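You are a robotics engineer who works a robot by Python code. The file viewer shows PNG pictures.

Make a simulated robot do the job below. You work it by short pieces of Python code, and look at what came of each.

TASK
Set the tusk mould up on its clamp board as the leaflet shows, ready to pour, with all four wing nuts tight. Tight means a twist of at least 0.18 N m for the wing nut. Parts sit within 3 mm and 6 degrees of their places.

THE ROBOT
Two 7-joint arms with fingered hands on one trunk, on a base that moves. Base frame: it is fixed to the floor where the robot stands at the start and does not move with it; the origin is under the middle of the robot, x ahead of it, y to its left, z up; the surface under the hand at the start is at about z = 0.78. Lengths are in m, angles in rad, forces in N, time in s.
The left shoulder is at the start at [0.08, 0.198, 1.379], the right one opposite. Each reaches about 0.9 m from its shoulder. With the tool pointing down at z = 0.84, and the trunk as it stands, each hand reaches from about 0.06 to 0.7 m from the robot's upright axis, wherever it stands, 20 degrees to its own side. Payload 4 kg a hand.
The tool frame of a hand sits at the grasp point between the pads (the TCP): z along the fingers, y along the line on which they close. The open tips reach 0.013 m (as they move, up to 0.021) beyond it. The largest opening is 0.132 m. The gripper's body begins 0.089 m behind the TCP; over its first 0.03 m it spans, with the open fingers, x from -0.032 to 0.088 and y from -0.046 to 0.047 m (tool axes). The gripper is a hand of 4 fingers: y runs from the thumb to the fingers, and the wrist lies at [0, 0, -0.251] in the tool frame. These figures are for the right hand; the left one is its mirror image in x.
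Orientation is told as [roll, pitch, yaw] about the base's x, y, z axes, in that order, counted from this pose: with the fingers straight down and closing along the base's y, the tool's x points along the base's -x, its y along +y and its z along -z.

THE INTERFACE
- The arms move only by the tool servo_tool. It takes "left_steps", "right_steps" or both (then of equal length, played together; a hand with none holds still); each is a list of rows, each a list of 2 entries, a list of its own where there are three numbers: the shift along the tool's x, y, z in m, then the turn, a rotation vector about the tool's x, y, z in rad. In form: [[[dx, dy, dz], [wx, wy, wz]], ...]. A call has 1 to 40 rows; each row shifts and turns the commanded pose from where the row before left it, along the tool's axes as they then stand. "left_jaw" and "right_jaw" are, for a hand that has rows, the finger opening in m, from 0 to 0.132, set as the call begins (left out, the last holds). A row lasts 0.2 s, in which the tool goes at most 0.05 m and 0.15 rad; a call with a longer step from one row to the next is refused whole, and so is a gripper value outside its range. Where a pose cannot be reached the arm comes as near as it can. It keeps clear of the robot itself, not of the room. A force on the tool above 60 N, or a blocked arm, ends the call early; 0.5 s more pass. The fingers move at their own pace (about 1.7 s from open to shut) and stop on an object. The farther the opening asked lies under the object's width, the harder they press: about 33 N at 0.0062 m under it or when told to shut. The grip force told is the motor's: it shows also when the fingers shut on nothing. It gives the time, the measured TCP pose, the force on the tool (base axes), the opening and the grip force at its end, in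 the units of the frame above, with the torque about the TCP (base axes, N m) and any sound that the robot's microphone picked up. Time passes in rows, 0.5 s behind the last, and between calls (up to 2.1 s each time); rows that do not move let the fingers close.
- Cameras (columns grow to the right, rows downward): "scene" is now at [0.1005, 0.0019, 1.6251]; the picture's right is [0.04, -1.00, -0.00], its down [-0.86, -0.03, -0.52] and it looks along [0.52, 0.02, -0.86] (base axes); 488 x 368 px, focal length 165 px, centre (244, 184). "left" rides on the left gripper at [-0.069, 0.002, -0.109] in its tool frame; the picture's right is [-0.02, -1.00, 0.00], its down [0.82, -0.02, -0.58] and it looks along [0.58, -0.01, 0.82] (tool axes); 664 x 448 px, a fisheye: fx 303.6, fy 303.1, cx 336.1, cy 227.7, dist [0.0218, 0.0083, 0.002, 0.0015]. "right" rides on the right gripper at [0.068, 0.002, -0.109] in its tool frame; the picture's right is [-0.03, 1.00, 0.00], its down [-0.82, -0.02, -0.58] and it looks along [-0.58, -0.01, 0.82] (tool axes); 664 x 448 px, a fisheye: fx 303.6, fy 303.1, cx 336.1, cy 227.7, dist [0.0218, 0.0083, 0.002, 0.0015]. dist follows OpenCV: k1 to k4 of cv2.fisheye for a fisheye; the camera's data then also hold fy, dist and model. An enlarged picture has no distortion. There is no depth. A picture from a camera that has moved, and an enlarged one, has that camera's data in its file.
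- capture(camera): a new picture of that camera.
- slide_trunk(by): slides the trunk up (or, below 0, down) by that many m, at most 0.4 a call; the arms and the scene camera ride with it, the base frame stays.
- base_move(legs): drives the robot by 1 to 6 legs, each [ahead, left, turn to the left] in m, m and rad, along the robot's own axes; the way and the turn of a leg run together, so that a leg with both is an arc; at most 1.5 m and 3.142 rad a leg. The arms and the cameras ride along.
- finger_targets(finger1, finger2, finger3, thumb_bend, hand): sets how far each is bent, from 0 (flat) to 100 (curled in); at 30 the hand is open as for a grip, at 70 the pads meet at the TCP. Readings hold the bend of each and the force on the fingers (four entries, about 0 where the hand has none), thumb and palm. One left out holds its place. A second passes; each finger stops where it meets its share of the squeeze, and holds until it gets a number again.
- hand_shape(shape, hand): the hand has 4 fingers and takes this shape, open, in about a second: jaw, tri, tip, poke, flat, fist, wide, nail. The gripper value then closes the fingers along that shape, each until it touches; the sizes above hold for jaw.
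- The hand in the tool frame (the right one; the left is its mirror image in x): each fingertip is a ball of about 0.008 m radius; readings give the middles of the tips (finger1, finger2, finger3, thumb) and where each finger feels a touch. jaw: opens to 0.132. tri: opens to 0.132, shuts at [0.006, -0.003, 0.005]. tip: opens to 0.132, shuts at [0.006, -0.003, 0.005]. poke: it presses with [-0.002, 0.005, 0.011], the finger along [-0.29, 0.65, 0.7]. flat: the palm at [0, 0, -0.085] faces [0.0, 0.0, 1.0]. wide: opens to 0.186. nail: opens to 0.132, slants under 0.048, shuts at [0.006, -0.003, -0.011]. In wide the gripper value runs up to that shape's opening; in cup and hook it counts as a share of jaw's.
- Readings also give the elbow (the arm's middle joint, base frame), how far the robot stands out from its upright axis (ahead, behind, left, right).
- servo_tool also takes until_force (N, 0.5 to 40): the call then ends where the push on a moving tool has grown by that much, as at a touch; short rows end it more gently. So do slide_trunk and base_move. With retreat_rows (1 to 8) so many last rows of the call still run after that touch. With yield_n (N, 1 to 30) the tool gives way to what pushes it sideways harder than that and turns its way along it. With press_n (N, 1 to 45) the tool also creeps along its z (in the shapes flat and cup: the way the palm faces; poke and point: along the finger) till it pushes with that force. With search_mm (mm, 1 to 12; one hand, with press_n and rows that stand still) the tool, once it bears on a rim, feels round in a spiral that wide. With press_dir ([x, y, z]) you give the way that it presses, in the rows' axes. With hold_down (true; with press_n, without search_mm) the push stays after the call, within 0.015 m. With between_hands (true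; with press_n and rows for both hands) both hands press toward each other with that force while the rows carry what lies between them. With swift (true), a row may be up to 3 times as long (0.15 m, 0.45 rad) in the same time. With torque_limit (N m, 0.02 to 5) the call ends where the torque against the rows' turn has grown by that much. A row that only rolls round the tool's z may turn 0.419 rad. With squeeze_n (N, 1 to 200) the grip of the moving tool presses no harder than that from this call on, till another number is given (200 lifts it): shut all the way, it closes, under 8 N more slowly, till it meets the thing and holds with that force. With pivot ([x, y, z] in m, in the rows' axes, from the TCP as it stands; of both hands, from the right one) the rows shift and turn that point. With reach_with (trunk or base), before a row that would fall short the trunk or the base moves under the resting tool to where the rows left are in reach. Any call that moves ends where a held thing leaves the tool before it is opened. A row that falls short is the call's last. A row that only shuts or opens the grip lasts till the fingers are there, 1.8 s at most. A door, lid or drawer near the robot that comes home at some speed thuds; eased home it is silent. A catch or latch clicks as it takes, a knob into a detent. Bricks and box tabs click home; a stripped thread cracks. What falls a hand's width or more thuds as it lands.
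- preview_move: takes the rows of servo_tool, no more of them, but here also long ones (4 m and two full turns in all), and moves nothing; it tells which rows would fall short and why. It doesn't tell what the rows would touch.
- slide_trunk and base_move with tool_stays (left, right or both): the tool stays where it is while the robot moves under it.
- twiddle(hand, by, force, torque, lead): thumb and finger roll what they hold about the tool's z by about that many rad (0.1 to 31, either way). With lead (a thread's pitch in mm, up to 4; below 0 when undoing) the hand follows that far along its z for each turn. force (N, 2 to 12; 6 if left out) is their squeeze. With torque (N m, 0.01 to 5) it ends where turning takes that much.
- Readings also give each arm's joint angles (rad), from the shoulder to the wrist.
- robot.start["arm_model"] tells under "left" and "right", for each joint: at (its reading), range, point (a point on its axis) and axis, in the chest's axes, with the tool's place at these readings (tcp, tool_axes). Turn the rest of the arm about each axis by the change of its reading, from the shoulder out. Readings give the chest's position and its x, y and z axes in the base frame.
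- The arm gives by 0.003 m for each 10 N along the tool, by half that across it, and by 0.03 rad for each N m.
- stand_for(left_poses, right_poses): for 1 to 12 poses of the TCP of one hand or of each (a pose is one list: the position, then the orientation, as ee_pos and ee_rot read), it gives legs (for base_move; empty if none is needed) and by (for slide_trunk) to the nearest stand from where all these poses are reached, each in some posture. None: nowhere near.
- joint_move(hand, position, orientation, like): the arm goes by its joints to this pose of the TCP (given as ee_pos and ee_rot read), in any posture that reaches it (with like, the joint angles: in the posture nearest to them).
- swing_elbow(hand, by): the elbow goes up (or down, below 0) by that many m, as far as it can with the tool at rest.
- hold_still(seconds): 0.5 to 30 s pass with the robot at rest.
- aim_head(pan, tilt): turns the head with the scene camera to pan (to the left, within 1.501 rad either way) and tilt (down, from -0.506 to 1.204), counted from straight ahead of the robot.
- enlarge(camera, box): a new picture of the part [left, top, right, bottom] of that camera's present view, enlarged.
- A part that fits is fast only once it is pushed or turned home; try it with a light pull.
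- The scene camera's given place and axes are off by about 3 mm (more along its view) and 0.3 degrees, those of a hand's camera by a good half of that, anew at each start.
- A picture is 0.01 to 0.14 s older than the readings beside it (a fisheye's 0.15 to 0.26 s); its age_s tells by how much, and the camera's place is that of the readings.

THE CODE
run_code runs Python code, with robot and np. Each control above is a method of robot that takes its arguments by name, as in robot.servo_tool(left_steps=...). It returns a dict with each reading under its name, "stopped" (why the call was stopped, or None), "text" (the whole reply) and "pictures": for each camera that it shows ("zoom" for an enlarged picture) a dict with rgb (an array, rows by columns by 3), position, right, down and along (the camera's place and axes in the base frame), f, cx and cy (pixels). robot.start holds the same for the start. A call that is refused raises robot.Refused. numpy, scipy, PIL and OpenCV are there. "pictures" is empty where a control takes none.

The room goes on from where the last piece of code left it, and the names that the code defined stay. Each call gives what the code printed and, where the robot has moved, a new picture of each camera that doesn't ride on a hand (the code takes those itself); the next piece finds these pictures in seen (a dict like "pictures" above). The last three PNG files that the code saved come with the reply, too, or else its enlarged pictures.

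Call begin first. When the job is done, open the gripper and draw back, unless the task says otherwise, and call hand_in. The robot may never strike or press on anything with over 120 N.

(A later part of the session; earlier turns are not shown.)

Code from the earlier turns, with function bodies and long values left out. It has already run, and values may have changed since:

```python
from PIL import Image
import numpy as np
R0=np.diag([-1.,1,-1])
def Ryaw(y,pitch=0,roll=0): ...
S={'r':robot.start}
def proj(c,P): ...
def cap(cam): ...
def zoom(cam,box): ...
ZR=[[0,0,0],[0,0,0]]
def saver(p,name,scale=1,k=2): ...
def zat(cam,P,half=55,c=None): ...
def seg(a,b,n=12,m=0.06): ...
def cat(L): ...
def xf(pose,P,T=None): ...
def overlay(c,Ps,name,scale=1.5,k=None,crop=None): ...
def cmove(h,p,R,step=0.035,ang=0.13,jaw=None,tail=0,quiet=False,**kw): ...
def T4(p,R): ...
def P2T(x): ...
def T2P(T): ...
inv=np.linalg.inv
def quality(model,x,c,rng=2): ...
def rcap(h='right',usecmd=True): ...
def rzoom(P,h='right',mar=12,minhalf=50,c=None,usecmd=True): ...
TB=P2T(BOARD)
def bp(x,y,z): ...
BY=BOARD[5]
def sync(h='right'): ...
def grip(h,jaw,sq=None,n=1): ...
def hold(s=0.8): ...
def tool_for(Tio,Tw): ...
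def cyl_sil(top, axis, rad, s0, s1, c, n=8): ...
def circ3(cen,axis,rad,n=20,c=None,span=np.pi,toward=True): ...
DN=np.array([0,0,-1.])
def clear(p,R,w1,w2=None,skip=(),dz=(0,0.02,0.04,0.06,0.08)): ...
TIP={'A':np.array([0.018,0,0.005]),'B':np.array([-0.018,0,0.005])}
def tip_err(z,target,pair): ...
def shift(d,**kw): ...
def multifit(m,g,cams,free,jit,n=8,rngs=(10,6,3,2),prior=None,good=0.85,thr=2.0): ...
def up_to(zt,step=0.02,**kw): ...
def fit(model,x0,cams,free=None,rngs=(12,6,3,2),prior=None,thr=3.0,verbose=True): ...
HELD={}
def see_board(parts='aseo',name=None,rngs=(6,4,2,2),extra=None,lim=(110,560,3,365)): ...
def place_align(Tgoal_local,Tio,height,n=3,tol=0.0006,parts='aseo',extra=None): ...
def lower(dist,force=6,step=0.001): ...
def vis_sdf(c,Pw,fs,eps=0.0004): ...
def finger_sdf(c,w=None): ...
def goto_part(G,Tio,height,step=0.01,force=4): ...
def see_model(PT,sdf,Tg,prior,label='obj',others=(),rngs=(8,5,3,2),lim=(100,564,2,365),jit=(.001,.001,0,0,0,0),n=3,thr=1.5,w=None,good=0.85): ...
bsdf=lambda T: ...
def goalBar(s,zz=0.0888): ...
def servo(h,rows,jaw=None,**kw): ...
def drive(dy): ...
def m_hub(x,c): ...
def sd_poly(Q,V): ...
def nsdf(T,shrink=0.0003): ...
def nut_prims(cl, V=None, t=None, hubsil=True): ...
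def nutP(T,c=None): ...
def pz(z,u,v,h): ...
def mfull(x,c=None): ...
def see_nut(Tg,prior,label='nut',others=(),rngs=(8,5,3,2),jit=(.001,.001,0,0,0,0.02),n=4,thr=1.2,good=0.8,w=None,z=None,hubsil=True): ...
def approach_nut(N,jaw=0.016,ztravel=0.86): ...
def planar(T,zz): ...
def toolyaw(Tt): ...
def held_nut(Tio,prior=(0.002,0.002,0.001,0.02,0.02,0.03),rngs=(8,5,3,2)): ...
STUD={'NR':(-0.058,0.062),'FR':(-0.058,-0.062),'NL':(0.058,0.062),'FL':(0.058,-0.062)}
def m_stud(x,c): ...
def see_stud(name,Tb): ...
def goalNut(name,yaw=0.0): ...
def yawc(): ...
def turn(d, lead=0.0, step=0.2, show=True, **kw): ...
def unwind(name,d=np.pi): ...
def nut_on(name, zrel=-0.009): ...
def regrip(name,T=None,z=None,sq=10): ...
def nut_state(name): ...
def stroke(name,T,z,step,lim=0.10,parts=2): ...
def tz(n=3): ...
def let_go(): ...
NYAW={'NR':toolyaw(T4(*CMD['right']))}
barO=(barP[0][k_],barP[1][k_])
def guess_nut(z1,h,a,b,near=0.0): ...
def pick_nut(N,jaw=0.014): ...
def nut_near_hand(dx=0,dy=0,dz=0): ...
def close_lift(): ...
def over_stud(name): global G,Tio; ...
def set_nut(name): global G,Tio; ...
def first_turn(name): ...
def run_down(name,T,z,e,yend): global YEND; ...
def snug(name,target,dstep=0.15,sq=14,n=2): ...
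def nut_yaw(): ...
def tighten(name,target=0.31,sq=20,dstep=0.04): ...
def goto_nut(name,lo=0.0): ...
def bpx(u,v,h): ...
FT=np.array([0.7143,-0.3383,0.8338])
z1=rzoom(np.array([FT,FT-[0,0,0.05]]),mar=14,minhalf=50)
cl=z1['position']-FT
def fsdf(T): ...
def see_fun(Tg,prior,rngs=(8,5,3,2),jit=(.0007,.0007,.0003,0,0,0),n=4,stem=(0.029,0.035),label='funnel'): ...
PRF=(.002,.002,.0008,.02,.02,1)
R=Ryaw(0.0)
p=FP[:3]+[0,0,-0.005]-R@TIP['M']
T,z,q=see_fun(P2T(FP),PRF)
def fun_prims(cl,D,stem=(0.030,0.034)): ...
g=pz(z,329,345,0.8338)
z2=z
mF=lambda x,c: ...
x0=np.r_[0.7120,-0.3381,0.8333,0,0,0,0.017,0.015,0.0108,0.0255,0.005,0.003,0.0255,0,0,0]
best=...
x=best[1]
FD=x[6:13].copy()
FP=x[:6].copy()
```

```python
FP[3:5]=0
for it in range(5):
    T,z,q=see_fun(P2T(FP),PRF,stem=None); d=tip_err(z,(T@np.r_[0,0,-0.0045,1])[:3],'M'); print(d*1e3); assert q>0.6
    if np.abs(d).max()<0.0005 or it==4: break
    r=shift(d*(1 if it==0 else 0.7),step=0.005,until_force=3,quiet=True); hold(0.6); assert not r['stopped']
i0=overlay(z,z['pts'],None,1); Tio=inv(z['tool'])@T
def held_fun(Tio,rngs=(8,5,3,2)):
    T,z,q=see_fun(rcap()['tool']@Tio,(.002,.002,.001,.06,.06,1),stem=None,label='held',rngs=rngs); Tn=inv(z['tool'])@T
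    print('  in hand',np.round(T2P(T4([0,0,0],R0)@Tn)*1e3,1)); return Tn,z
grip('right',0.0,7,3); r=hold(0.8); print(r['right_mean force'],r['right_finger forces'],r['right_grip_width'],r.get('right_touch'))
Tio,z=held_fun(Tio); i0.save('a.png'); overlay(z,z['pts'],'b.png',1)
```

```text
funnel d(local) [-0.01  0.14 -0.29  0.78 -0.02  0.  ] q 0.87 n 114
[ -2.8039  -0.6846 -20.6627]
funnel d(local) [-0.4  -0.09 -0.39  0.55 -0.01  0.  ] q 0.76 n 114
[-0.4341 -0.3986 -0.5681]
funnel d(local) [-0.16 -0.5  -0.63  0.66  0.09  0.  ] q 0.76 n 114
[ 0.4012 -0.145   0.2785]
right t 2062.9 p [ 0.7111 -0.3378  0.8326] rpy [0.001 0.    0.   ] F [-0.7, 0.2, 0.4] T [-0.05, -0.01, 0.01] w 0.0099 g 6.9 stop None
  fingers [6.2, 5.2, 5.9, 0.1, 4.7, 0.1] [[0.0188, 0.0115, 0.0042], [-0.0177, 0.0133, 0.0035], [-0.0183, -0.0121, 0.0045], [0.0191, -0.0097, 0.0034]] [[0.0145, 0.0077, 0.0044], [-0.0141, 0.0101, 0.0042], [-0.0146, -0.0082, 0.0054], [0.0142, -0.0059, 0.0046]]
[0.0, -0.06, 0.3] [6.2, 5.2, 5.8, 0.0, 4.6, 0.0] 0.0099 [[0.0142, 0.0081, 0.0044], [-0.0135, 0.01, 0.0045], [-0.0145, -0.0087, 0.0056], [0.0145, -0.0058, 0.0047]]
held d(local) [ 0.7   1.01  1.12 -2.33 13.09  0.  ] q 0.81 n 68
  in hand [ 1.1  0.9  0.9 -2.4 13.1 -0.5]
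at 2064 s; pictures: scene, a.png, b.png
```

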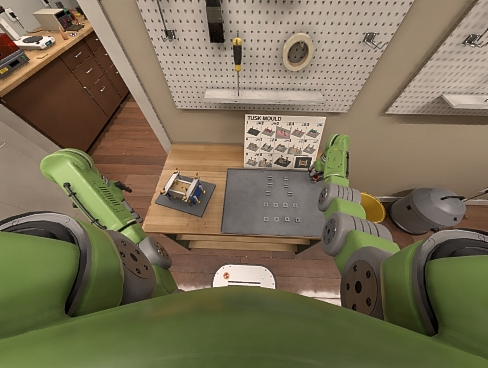

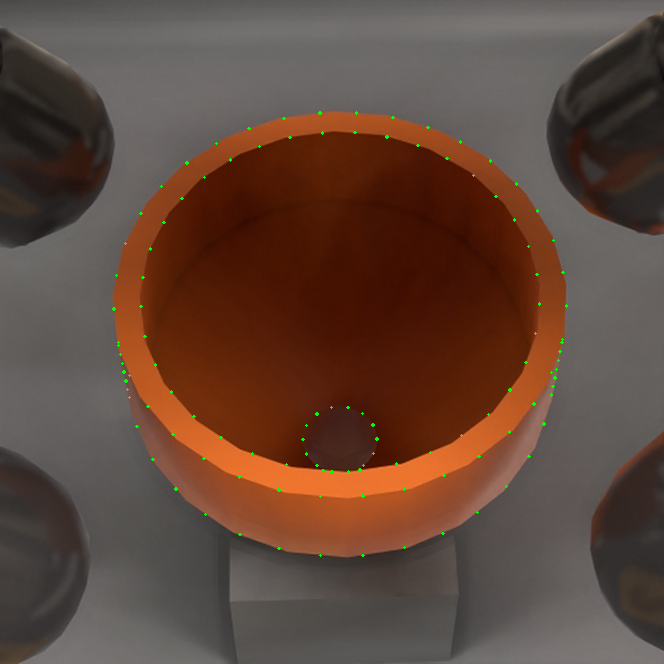

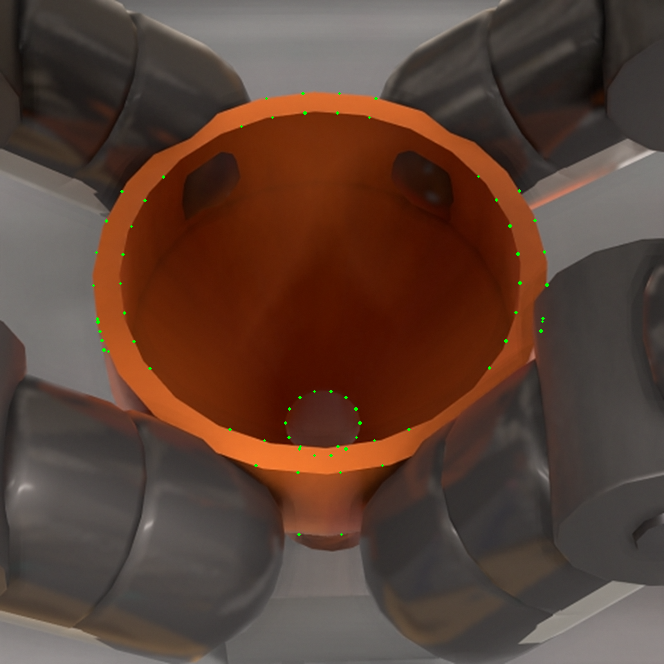

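```python
r=shift([0,0,0.008],step=0.0015,until_force=4,quiet=True); r=hold(0.6); print(r['right_mean force'],r['right_finger forces']); Tio,z=held_fun(Tio)
r=shift([0,0,0.022],step=0.003,quiet=True); r=hold(0.6); print(r['right_mean force'],r['right_finger forces']); Tio,z=held_fun(Tio)
Tw=z['tool']@Tio; zz=rzoom(xf(T2P(Tw),np.array([[0,0,0.0],[0,0,-0.05],[0.017,0,0],[-0.017,0,0]])),mar=25,minhalf=55)
tip=xf(T2P(Tw),circ3(np.array([0,0,-0.0495]),DN,0.005,24)[0]); overlay(zz,[z['pts'],tip],'a.png',1.3); saver(rcap(),'b.png',1.5)
```

```text
[0.07, -0.02, 0.11] [6.2, 5.1, 6.1, 0.0, 4.6, 0.1]
held d(local) [ 0.1  -0.   -0.23 -1.12 -2.15  0.  ] q 0.59 n 78
  in hand [ 1.2  0.9  0.7 -3.5 10.9 -0.5]
[-0.46, -0.04, -0.05] [4.1, 4.4, 5.4, 0.0, 4.7, 0.0]
held d(local) [ -0.02   0.25  -0.15 -21.94 -15.95   0.  ] q 0.7 n 76
  in hand [  1.2   1.1   0.5 -25.4  -5.   -0.4]
at 2068 s; pictures: scene, a.png, b.png
```

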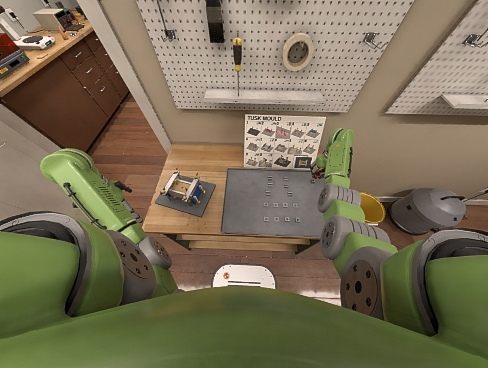

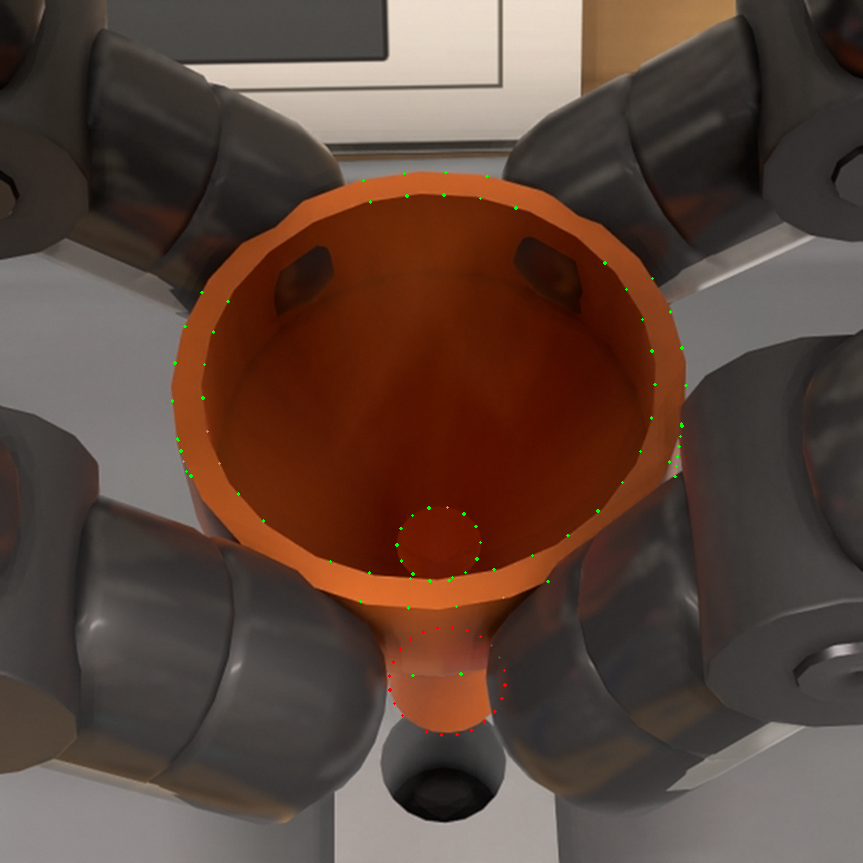

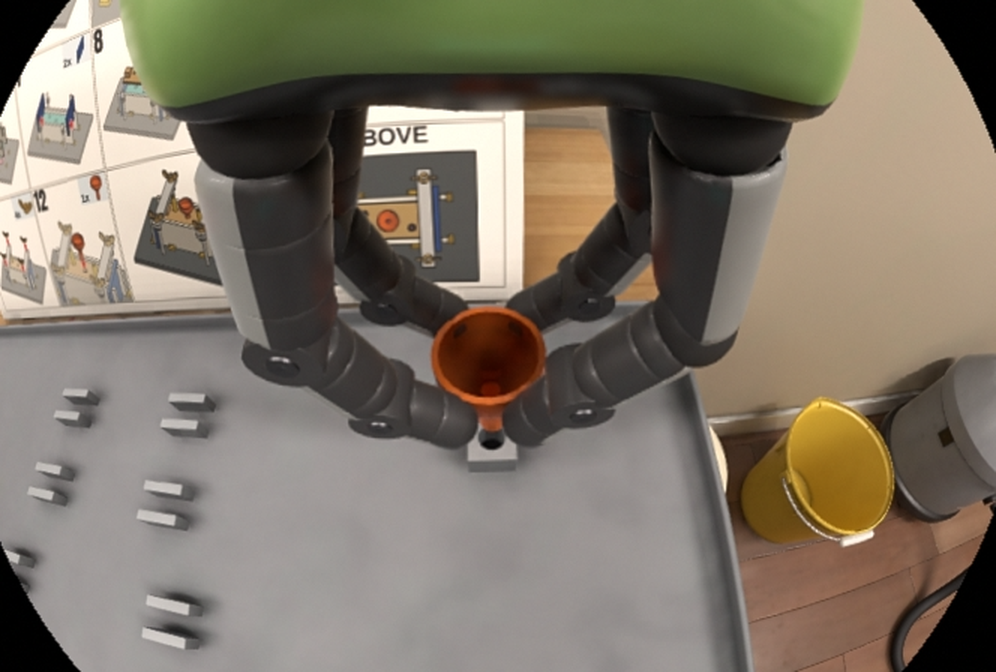

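```python
r=shift([-0.03,0.04,0.035],step=0.012,quiet=True); hold(0.6)
up_to(0.93,step=0.012); cmove('right',[0.62,-0.24,0.93],Ryaw(0.0,-0.25),step=0.015,ang=0.06,quiet=True); hold(0.7); Tio,z=held_fun(Tio)
s=cap('scene'); uv=proj(s,np.array([[0.79,0.05,0.80],[0.79,-0.37,0.80],[0.86,0.05,1.04],[0.86,-0.37,1.04]])); print(uv)
zs=zoom('scene',[244,138,326,172]); saver(zs,'a.png',1.5,k=0); saver(rcap(),'b.png',1.5)
```

```text
held d(local) [ -0.21  -0.04  -0.17  13.53 -10.89   0.  ] q 0.71 n 68
  in hand [  1.    1.1   0.3 -11.9 -15.9  -0.2]
[[246.0877 166.5552]
 [316.9646 169.0069]
 [247.1389 125.7754]
 [332.9126 128.2746]]
at 2074 s; pictures: scene, a.png, b.png
```

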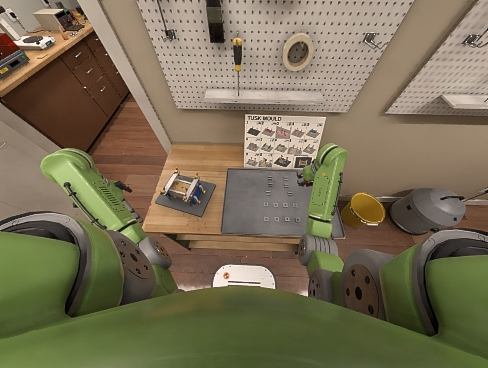

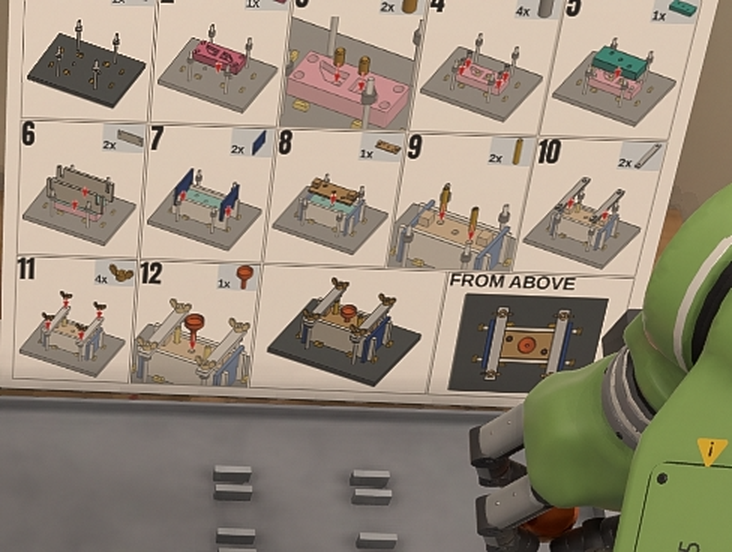

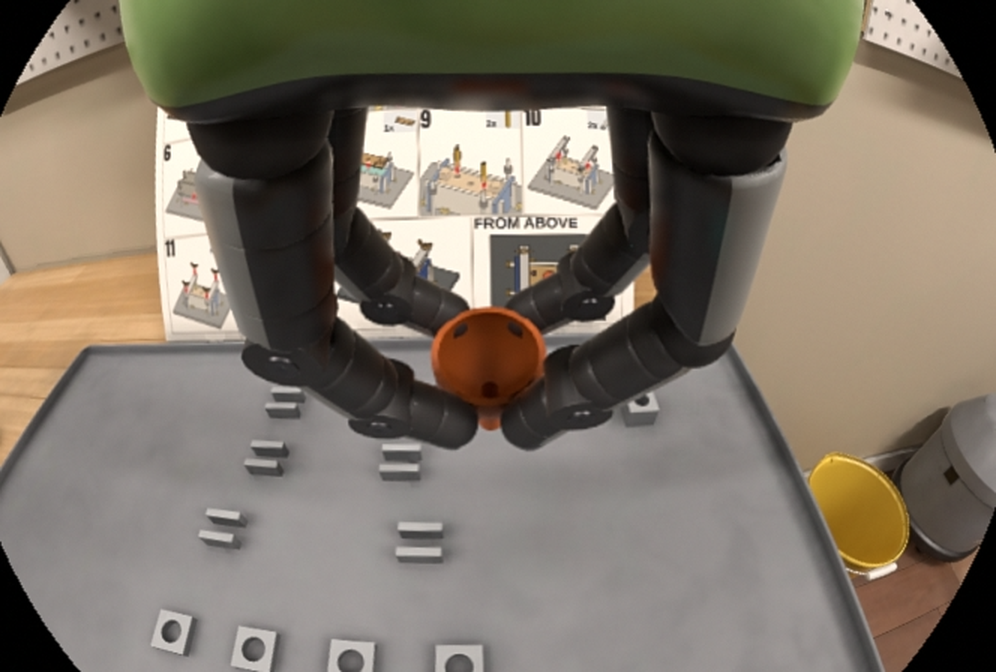

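```python
cmove('right',[0.57,-0.20,0.99],Ryaw(0.3),step=0.02,ang=0.08,quiet=True)
drive(0.34); Tio,z=held_fun(Tio)
FL_=0.0495
def held_fun2(Tio):
    c=rcap(); Tg=c['tool']@Tio; cl=(inv(Tg)@np.r_[c['position'],1])[:3]; P,T=fun_prims(cl,FD,None); ok=vis_sdf(c,xf(T2P(Tg),P),[fsdf(Tg),finger_sdf(c)])
    tp=circ3(np.array([0,0,-FL_]),DN,0.0049,14,{'position':cl},span=1.0); P,T=cat([(P[ok],T[ok]),tp])
    z=rzoom(xf(T2P(Tg),P),c=c,mar=8,minhalf=55); m=lambda x,c=None: xf(T2P(Tg@P2T(x)),P,T)
    x,q=multifit(m,np.zeros(6),[z],range(5),(.0003,.0003,.0002,.01,.01,0),rngs=(10,6,3,2),prior=(.002,.002,.001,.06,.06,1),n=5,good=0.85,thr=1.2); z['pts']=m(x)[0]
    Tn=inv(z['tool'])@Tg@P2T(x); print('  in hand',np.round(T2P(T4([0,0,0],R0)@Tn)*1e3,1),'q',round(q,2)); return Tn,z
HELD['fun']=(Tio@T4([0,0,-0.012],np.eye(3)),[.017,.017,.013])
GF=P2T(np.array([0.0013,-0.0004,0.0595+FL_,0,0,0]))   # stem tip level with the wood's top
p,R=tool_for(Tio,TB@GF); print(clear(p-[0,0,0.016],R,0.012),clear(p-[0,0,0.016],R,0.030))
cmove('right',[p[0],p[1],0.99],R,step=0.02,ang=0.08,quiet=True); hold(0.5); Tio,z=held_fun2(Tio)
goto_part(GF,Tio,0.035,step=0.012,force=None); goto_part(GF,Tio,0.016,step=0.005); Tio,z=held_fun2(Tio)
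Tb,zb,e=place_align(GF,Tio,0.016,n=0); overlay(z,z['pts'],'a.png',1); overlay(zb,zb['pts'],'b.png',1)
```

```text
base [0.0869, 0.3446, -0.008] right [0.5646 0.1069 0.9905] left [0.4226 0.7915 1.0109]
held d(local) [ 0.26 -0.25  0.03  2.75  8.59  0.  ] q 0.49 n 77
  in hand [ 1.2  0.8  0.4 -9.1 -7.3 -0.3]
(np.float64(4.6), 'ventR', 'A2') (np.float64(7.2), 'ventR', 'A2')
  in hand [  1.1   1.3   0.5 -34.3 -12.4  -0.2] q 0.63
  in hand [  1.    1.1   0.6 -29.3 -16.5  -0.1] q 0.68
board d [-0.61  0.23 -0.21 -0.01 -0.05 -0.44] q 0.92 n 63
  part vs goal [-0.59 -1.36 16.96  2.06 -0.46 -2.36]
at 2087 s; pictures: scene, a.png, b.png
```

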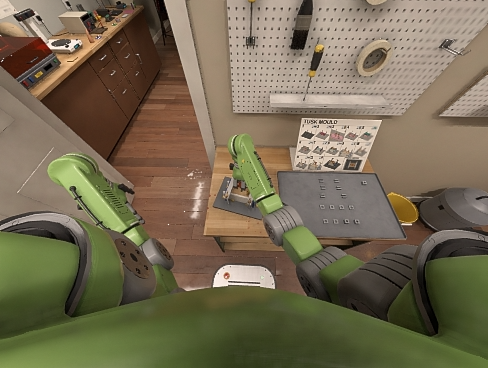

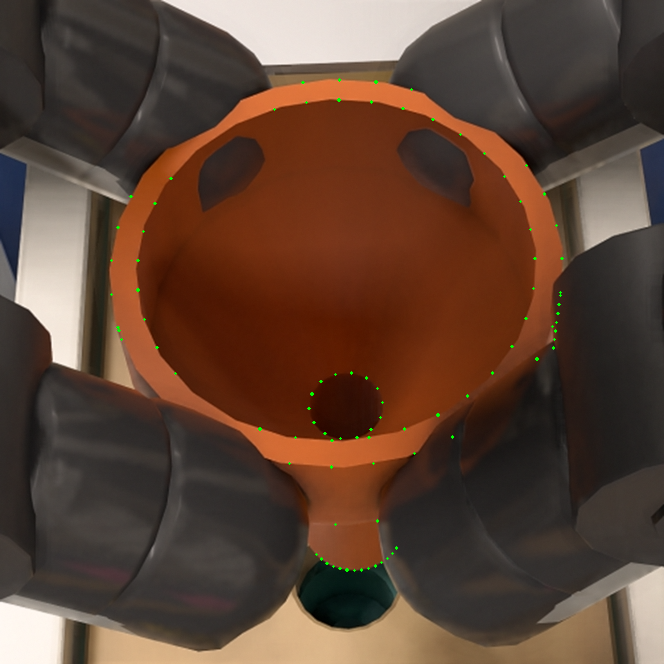

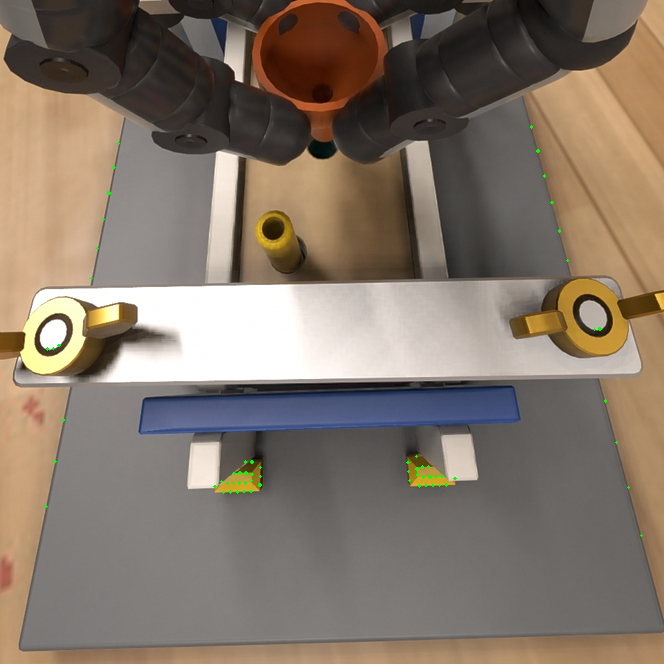

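```python
def fun_err():
    global Tio
    Tio,z=held_fun2(Tio); Tb,zb=see_board(); h0=(Tb@np.r_[0.0014,-0.0005,0.059,1])[:3]
    mh=lambda x,c: cat([circ3(x[:3],DN,0.0056,16,c,span=1.35),circ3(x[:3]+[0,0,0.0005],DN,0.00608,16,c,span=1.35)])
    x=fit(mh,h0,[z],free=[0,1],rngs=(4,3,2),prior=[.001,.001,1],thr=1.2,verbose=False)
    Tw=z['tool']@Tio; tip=(Tw@np.r_[0,0,-FL_,1])[:3]; Rb=Tb[:3,:3]
    print('hole vs model',np.round(Rb.T@(x-h0)*1e3,2),'q',round(quality(mh,x,z),2),'tip-hole',np.round(Rb.T@(tip-x)*1e3,2),'lean',np.round(Rb.T@Tw[:3,2]*1e3)[:2]); z['pts2']=mh(x,z)[0]
    return tip-(x+h0)/2,z
for it in range(5):
    d,z=fun_err()
    if np.hypot(*d[:2])<0.00035 and d[2]<0.014 or it==4: break
    shift([-d[0]*0.8,-d[1]*0.8,0.012-d[2] if d[2]>0.014 else 0],step=0.003,quiet=True); hold(0.6)
overlay(z,[z['pts'],z['pts2']],'a.png',1.3)
```

```text
in hand [  1.    1.1   0.6 -29.6 -16.4  -0.1] q 0.71
board d [-0.61  0.23 -0.21 -0.01 -0.05 -0.45] q 0.94 n 63
hole vs model [ 0.59  0.08 -0.  ] q 0.78 tip-hole [-1.26 -1.24 17.46] lean [-0. -2.]
  in hand [  1.    1.1   0.6 -29.1 -16.6  -0.1] q 0.7
board d [-0.56  0.88 -0.3  -0.01 -0.02 -0.52] q 0.92 n 53
hole vs model [ 0.58  0.   -0.  ] q 0.78 tip-hole [-0.66 -0.03 11.14] lean [-0. -3.]
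  in hand [  1.1   0.9   0.5 -20.1 -12.2  -0.2] q 0.71
board d [-1.1  -1.15 -0.3  -0.   -0.01 -0.28] q 0.62 n 53
hole vs model [ 0.1  0.1 -0. ] q 0.0 tip-hole [ 1.88  0.14 11.06] lean [  4. -12.]
  in hand [  1.1   0.9   0.4 -20.  -12.3  -0.2] q 0.68
board d [ 0.35 -1.17 -0.01 -0.02 -0.03 -0.59] q 0.89 n 64
hole vs model [ 0.63  0.05 -0.  ] q 0.69 tip-hole [-1.85 -0.09 11.39] lean [  4. -11.]
  in hand [  1.1   0.9   0.4 -20.  -12.2  -0.2] q 0.67
board d [-0.77  0.45 -0.24 -0.02 -0.03 -0.67] q 0.97 n 58
hole vs model [ 0.55  0.02 -0.  ] q 0.75 tip-hole [-0.91  0.13 11.54] lean [  4. -11.]
at 2092 s; pictures: scene, a.png
```

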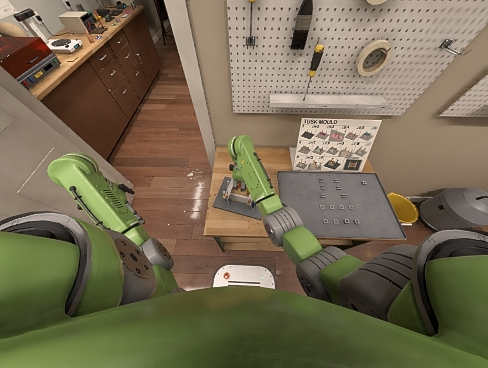

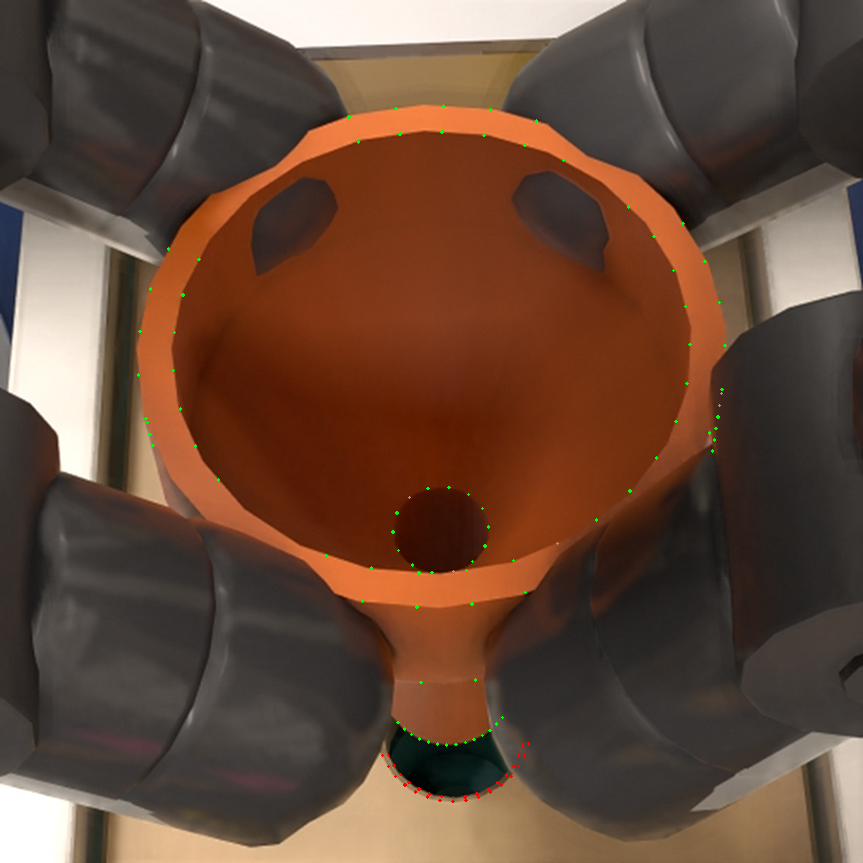

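```python
ex=TB[:3,0]; ey=TB[:3,1]
shift(ex*0.0005+[0,0,-0.006],step=0.002,quiet=True); hold(0.6); d,z=fun_err()
if np.hypot(*d[:2])>0.0006: shift([-d[0]*0.7,-d[1]*0.7,0],quiet=True); hold(0.6); d,z=fun_err()
lower(0.024,2.5,step=0.001)
def fun_state():
    global Tio
    Tio,z=held_fun(Tio); Tb,zb=see_board(); E=inv(Tb)@z['tool']@Tio
    print('top',np.round(E[:3,3]*1e3,2),'tip',np.round((E@np.r_[0,0,-FL_,1])[:3]*1e3,2),'F(board)',np.round(TB[:3,:3].T@S['r']['right_mean force'],2)); return E,z
E,z=fun_state(); overlay(z,z['pts'],'a.png',1); saver(rcap(),'b.png',1.5)
```

```text
in hand [  1.1   0.9   0.4 -19.9 -12.1  -0.2] q 0.65
board d [-0.8   0.77 -0.04 -0.01  0.02 -0.73] q 0.94 n 52
hole vs model [ 0.4  -0.24  0.  ] q 0.31 tip-hole [-0.05 -0.3   4.73] lean [  5. -11.]
  >> ["stopped in row 24 (right hand): the force on the tool changed by as much as was asked; the commanded pose now lies on the row's line, as far along as the tool got"]
lower: stopped dz -21.3 F [-0.17, -0.95, -0.19] T [-0.03, -0.03, 0.01]
held d(local) [ 0.65  0.05  1.55  1.47 25.35  0.  ] q 0.5 n 42
  in hand [  1.7   1.    2.  -18.4  13.3  -0.7]
board d [ 0.03  0.11 -0.42 -0.   -0.02 -0.45] q 0.93 n 41
top [ 2.25 -0.58 93.82] tip [ 0.72  0.08 44.35] F(board) [-0.96 -0.07 -0.19]
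at 2099 s; pictures: scene, a.png, b.png
```

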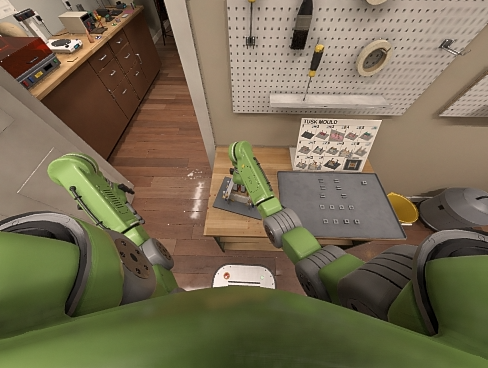

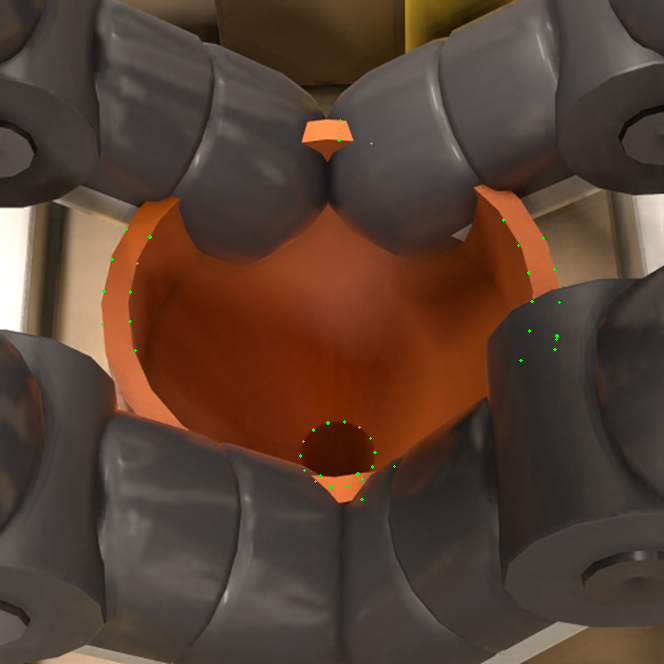

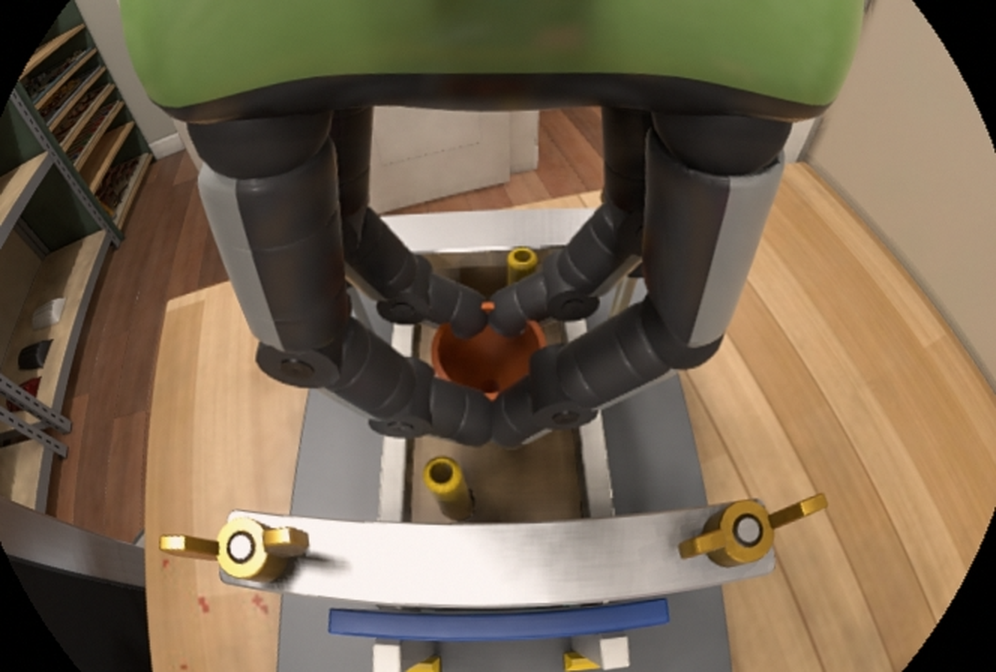

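```python
r=hold(0.8); print(r['right_grip_width'],r['right_grasp_force'],r['right_finger forces'],r.get('right_touch'),r['right_fingertips'],r['right_mean force'],r['right_wrist_torque'])
print(r['text'][-600:])
l=cap('left'); print(proj(l,bp(0,0,0.08)))
zs=zat('scene',bp(0,0,0.08),half=16); saver(zs,'a.png',1,k=0)
```

```text
0.0007 6.6 [12.8, 9.4, 8.5, 0.0, 0.1, 0.0] [[0.0162, 0.0042, 0.0027], [-0.0148, 0.007, 0.0067], [-0.0159, -0.0054, 0.0066], None] [[0.0185, 0.0056, 0.0023], [-0.0186, 0.0081, 0.0033], [-0.0184, -0.0061, 0.0044], [0.0188, -0.0039, 0.0032]] [0.33, -0.13, -0.22] [0.01, 0.0, 0.0]
0185, 0.0056, 0.0023], [-0.0186, 0.0081, 0.0033], [-0.0184, -0.0061, 0.0044], [0.0188, -0.0039, 0.0032]]
right_touch: [[0.0162, 0.0042, 0.0027], [-0.0148, 0.007, 0.0067], [-0.0159, -0.0054, 0.0066], -]
right_joint angles: [-0.483, 0.258, 0.559, 0.981, 2.304, 2.309, -0.119]
right_elbow: [0.3351, 0.2316, 1.1081]
trunk travel left (down, up): [-0.769, 0.071]
robot x, y, heading: [0.0869, 0.3445, -0.008]
stands out: [0.575, 0.275, 0.533, 0.288]
chest position: [0.0908, 0.3456, 1.3607]
chest axes: [[1.0, -0.0095, -0.0019], [0.0095, 1.0, -0.0011], [0.0019, 0.0011, 1.0]]
head pan, tilt: [0.04, 1.026]
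[273.4145 382.1785]
at 2100 s; pictures: scene, a.png
```

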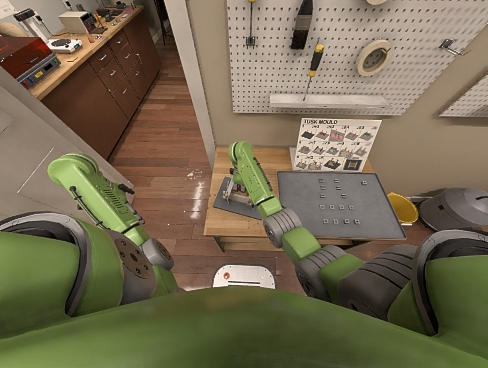

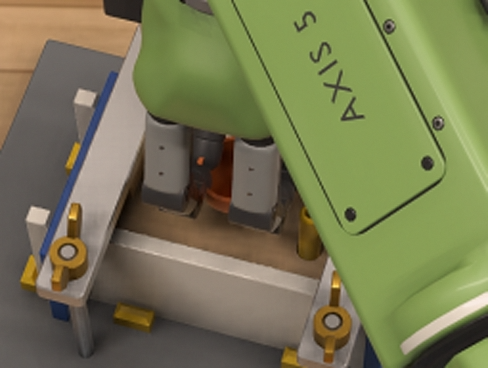

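```python
ims=[]
for w in (0.008,0.018,0.034):
    r=servo('right',[ZR],jaw=w); r=hold(0.6); print(w,r['right_grip_width'],r['right_finger forces'],r['right_mean force'])
    ims.append(Image.fromarray(rzoom(bp(0,0,0.088)[None],minhalf=60)['rgb']).rotate(180).resize((440,440)))
    if np.abs(r['right_mean force']).max()>4: break
W=Image.new('RGB',(440*len(ims),440)); [W.paste(im,(440*i,0)) for i,im in enumerate(ims)]; W.save('a.png')
HELD.clear(); sync(); E,z=fun_state(); overlay(z,z['pts'],'b.png',1)
```

```text
0.008 0.008 [0.3, 1.3, 0.3, 0.0, 0.0, 0.0] [-0.26, 0.06, 1.15]
0.018 0.0188 [0.0, 0.0, 0.0, 0.0, 0.0, 0.0] [0.0, 0.04, 0.14]
0.034 0.0347 [0.0, 0.0, 0.0, 0.0, 0.0, 0.1] [-0.1, 0.14, 0.25]
held d(local) [-0.37 -0.    1.1  -8.64 17.62  0.  ] q 0.13 n 114
  in hand [  1.4   1.    3.1 -27.1  30.9  -1. ]
board d [-1.03 -0.36 -0.07 -0.01 -0.01 -0.64] q 0.91 n 43
top [ 2.12 -0.6  95.25] tip [-0.21 -0.36 45.81] F(board) [0.11 0.13 0.25]
at 2105 s; pictures: scene, a.png, b.png
```

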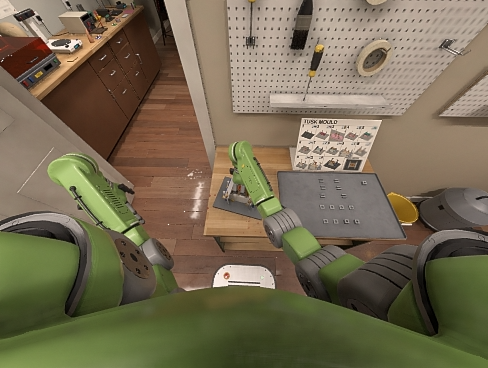

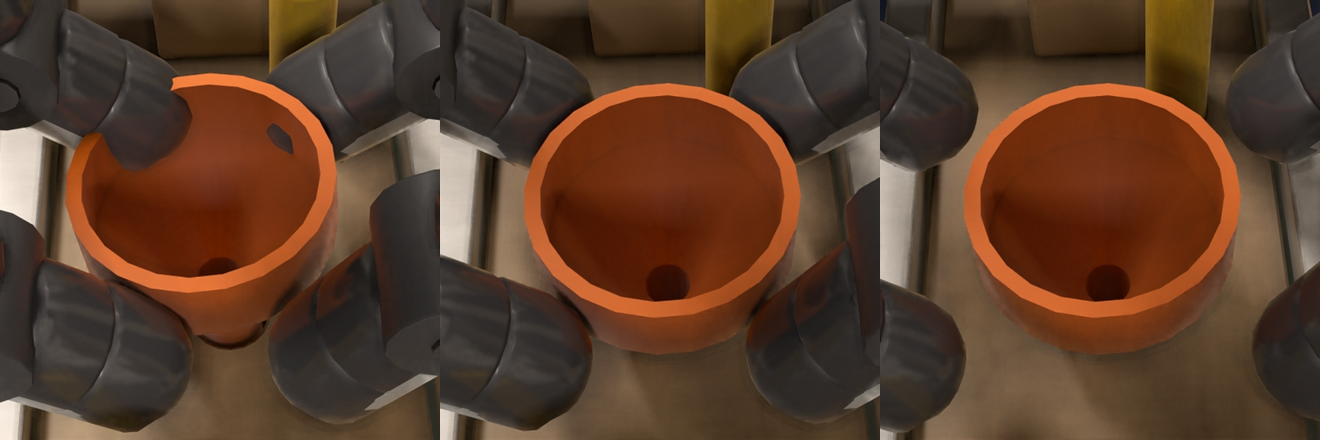

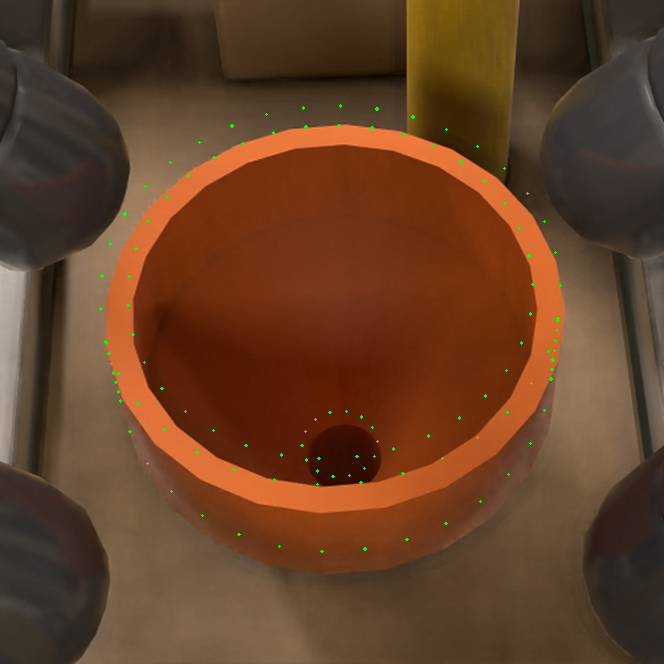

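```python
def fun_on(stem=None):
    Tb,zb=see_board(); T,z,q=see_fun(Tb@P2T(np.array([0.0006,-0.0003,0.0935,0,0,0])),(.002,.002,.002,.06,.06,1),rngs=(12,8,5,3,2),jit=(.001,.001,.001,.01,.01,0),n=10,stem=stem)
    E=inv(Tb)@T; print('funnel top',np.round(E[:3,3]*1e3,2),'tip',np.round((E@np.r_[0,0,-FL_,1])[:3]*1e3,2),'lean deg',round(np.degrees(np.arccos(E[2,2])),2)); return z
z=fun_on(); overlay(z,z['pts'],'a.png',1)
r=shift([0,0,0.025],step=0.004,until_force=3,quiet=True); up_to(0.96); grip('right',0.11)
# side view from the robot's side of the board
R=Ryaw(BY-np.pi/2,-0.45); p=bp(0,0.085,0.135); print(clear(p,R,0.11))
cmove('right',[p[0],p[1],0.97],R,step=0.02,ang=0.1,quiet=True); cmove('right',p,R,step=0.012,until_force=3,quiet=True); hold(0.8)
z=fun_on(stem=(0.028,0.033)); overlay(z,z['pts'],'b.png',1); saver(rcap(),'c.png',1.5)
```

```text
board d [-1.03 -0.36 -0.07 -0.01 -0.01 -0.64] q 0.91 n 43
funnel d(local) [ 0.4  -0.51  0.21  0.83 22.97  0.  ] q 0.85 n 114
funnel top [ 1.   -0.81 93.71] tip [-0.13 -0.77 44.22] lean deg 1.32
right t 2108.9 p [0.5992 0.3702 0.96  ] rpy [0.032 0.017 1.319] F [0.6, -0.4, -0.4] T [0.0, -0.02, -0.01] w 0.109 g 0.1 stop None
  fingers [0.0, 0.0, 0.1, 0.0, 0.1, 0.1] [[0.0176, 0.0629, 0.0052], [-0.0173, 0.0627, 0.0054], [-0.0182, -0.063, 0.0056], [0.018, -0.0632, 0.005]] None
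(np.float64(13.7), 'nutNL', 'A2')
board d [-0.31  0.82  0.08  0.   -0.03 -0.37] q 0.77 n 167
funnel d(local) [ 0.04 -1.17  0.08  2.24 23.35  0.  ] q 0.96 n 118
funnel top [ 0.64 -1.47 93.58] tip [-0.52 -1.36 44.09] lean deg 1.34
at 2116 s; pictures: scene, a.png, b.png, c.png
```

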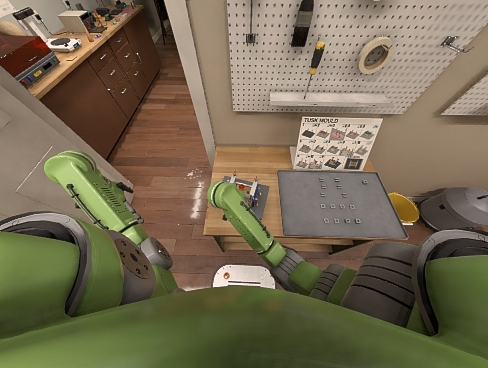

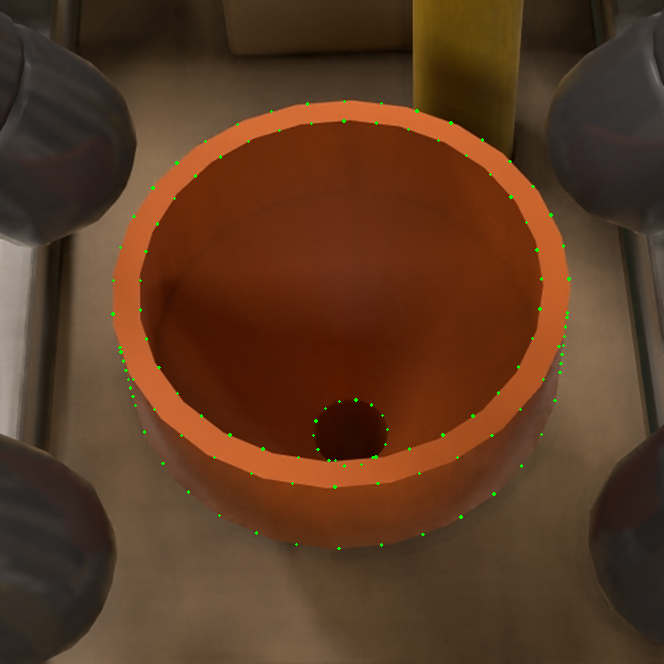

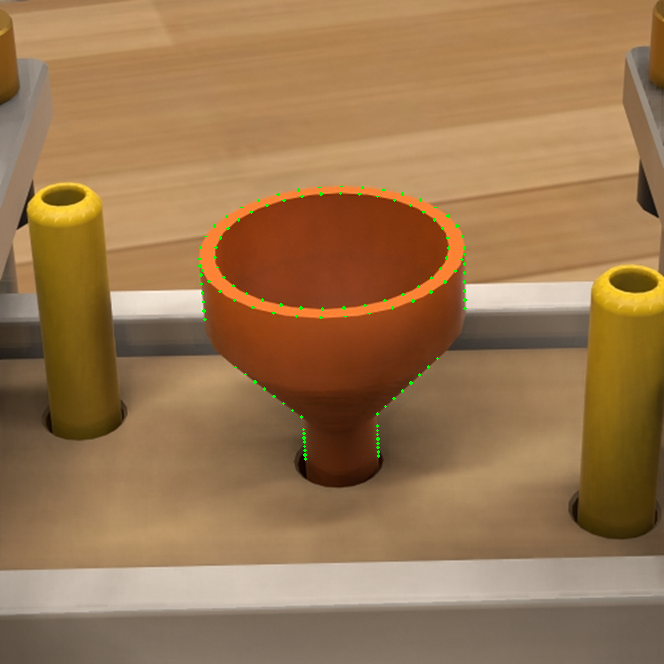

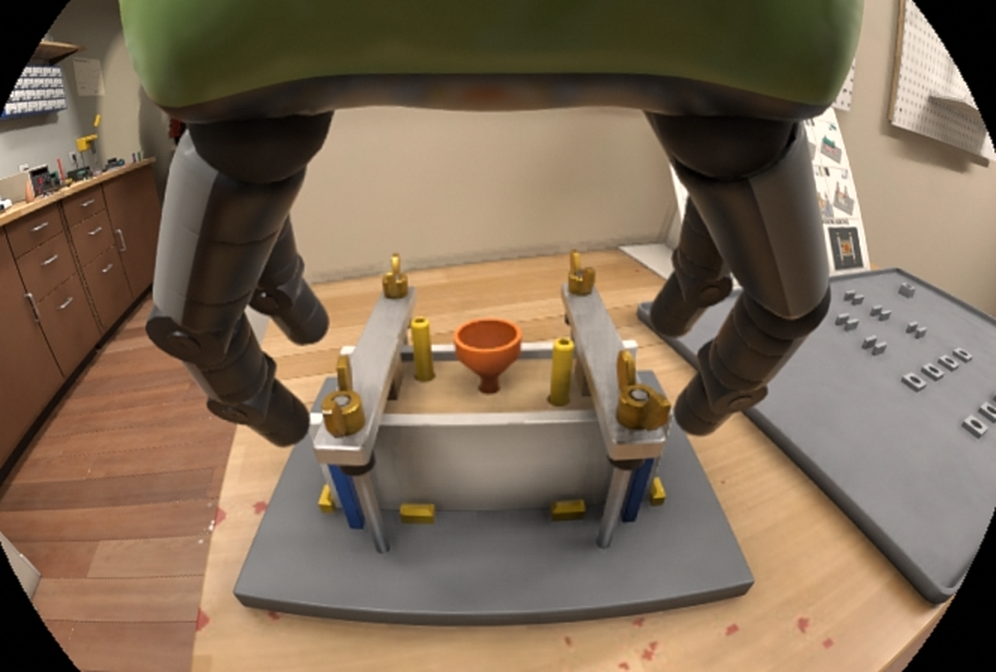

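```python
cmove('right',[p[0],p[1],0.98],R,step=0.015,quiet=True)
R=Ryaw(BY-np.pi/2); p=bp(0,0.012,0.175); cmove('right',p,R,step=0.02,ang=0.1,quiet=True); hold(0.8)
Tb,zb=see_board()
for s_ in (1,-1):
    T,z,q=see_model(barO,bsdf,Tb@goalBar(s_),(0.002,0.002,0.001,0.01,0.02,0.02),rngs=(6,4,2,2),label='bar%d'%s_)
for n in STUD:
    try:
        T,z,q=see_nut(Tb@P2T(np.array([*STUD[n],0.1005,0,0,NYAW[n]-BY])),(0.001,0.001,0.001,0.002,0.002,0.2),rngs=(8,5,3,2),label=n)
    except Exception as ex_: print(n,ex_)
for v in ((0.0367,-0.0124),(-0.0352,0.0125)):
    g=(Tb@np.r_[v,0.0961,1])[:3]; z=rzoom(g[None],minhalf=50); mv=lambda x,c: cat([circ3(x[:3],DN,x[3],20,c),cyl_sil(x[:3],DN,x[4],0.003,0.022,c,10)])
    x=fit(mv,np.r_[g,0.003,0.005],[z],rngs=(8,5,3,2),prior=[.002,.002,.002,.0005,.0003],thr=1.5,verbose=False); print('vent',np.round((inv(Tb)@np.r_[x[:3],1])[:3]*1e3,1),round(quality(mv,x,z),2))
c=rcap(); saver(c,'a.png',1.5); z=rzoom(np.array([bp(i*0.09,j*0.085,k) for i in(-1,1) for j in(-1,1) for k in (0.03,0.1)]),mar=2); saver(z,'b.png',1.4)
```

```text
board d [-0.89  0.62 -0.31  0.04 -0.   -0.87] q 0.93 n 137
bar1 d(local) [ 1.71  0.56 -0.43  0.88 13.19 -3.97] q 0.83 n 58
bar-1 d(local) [  0.13  -0.15  -0.11  -1.4    6.54 -17.  ] q 0.79 n 58
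NR d(local) [ 0.1   0.3   1.36  0.04  0.22 -0.57] q 0.65 n 112
FR d(local) [ 0.41 -0.26 -0.18  0.26  0.48 -2.47] q 0.61 n 110
NL d(local) [ 0.19 -0.1   0.6  -0.05  0.37  4.03] q 0.68 n 113
FL d(local) [ 0.48 -0.05 -0.11 -0.22 -0.02  3.19] q 0.7 n 113
vent [ 36.2 -12.8  96.2] 1.0
vent [-35.7  12.2  96.2] 0.98
at 2119 s; pictures: scene, a.png, b.png
```

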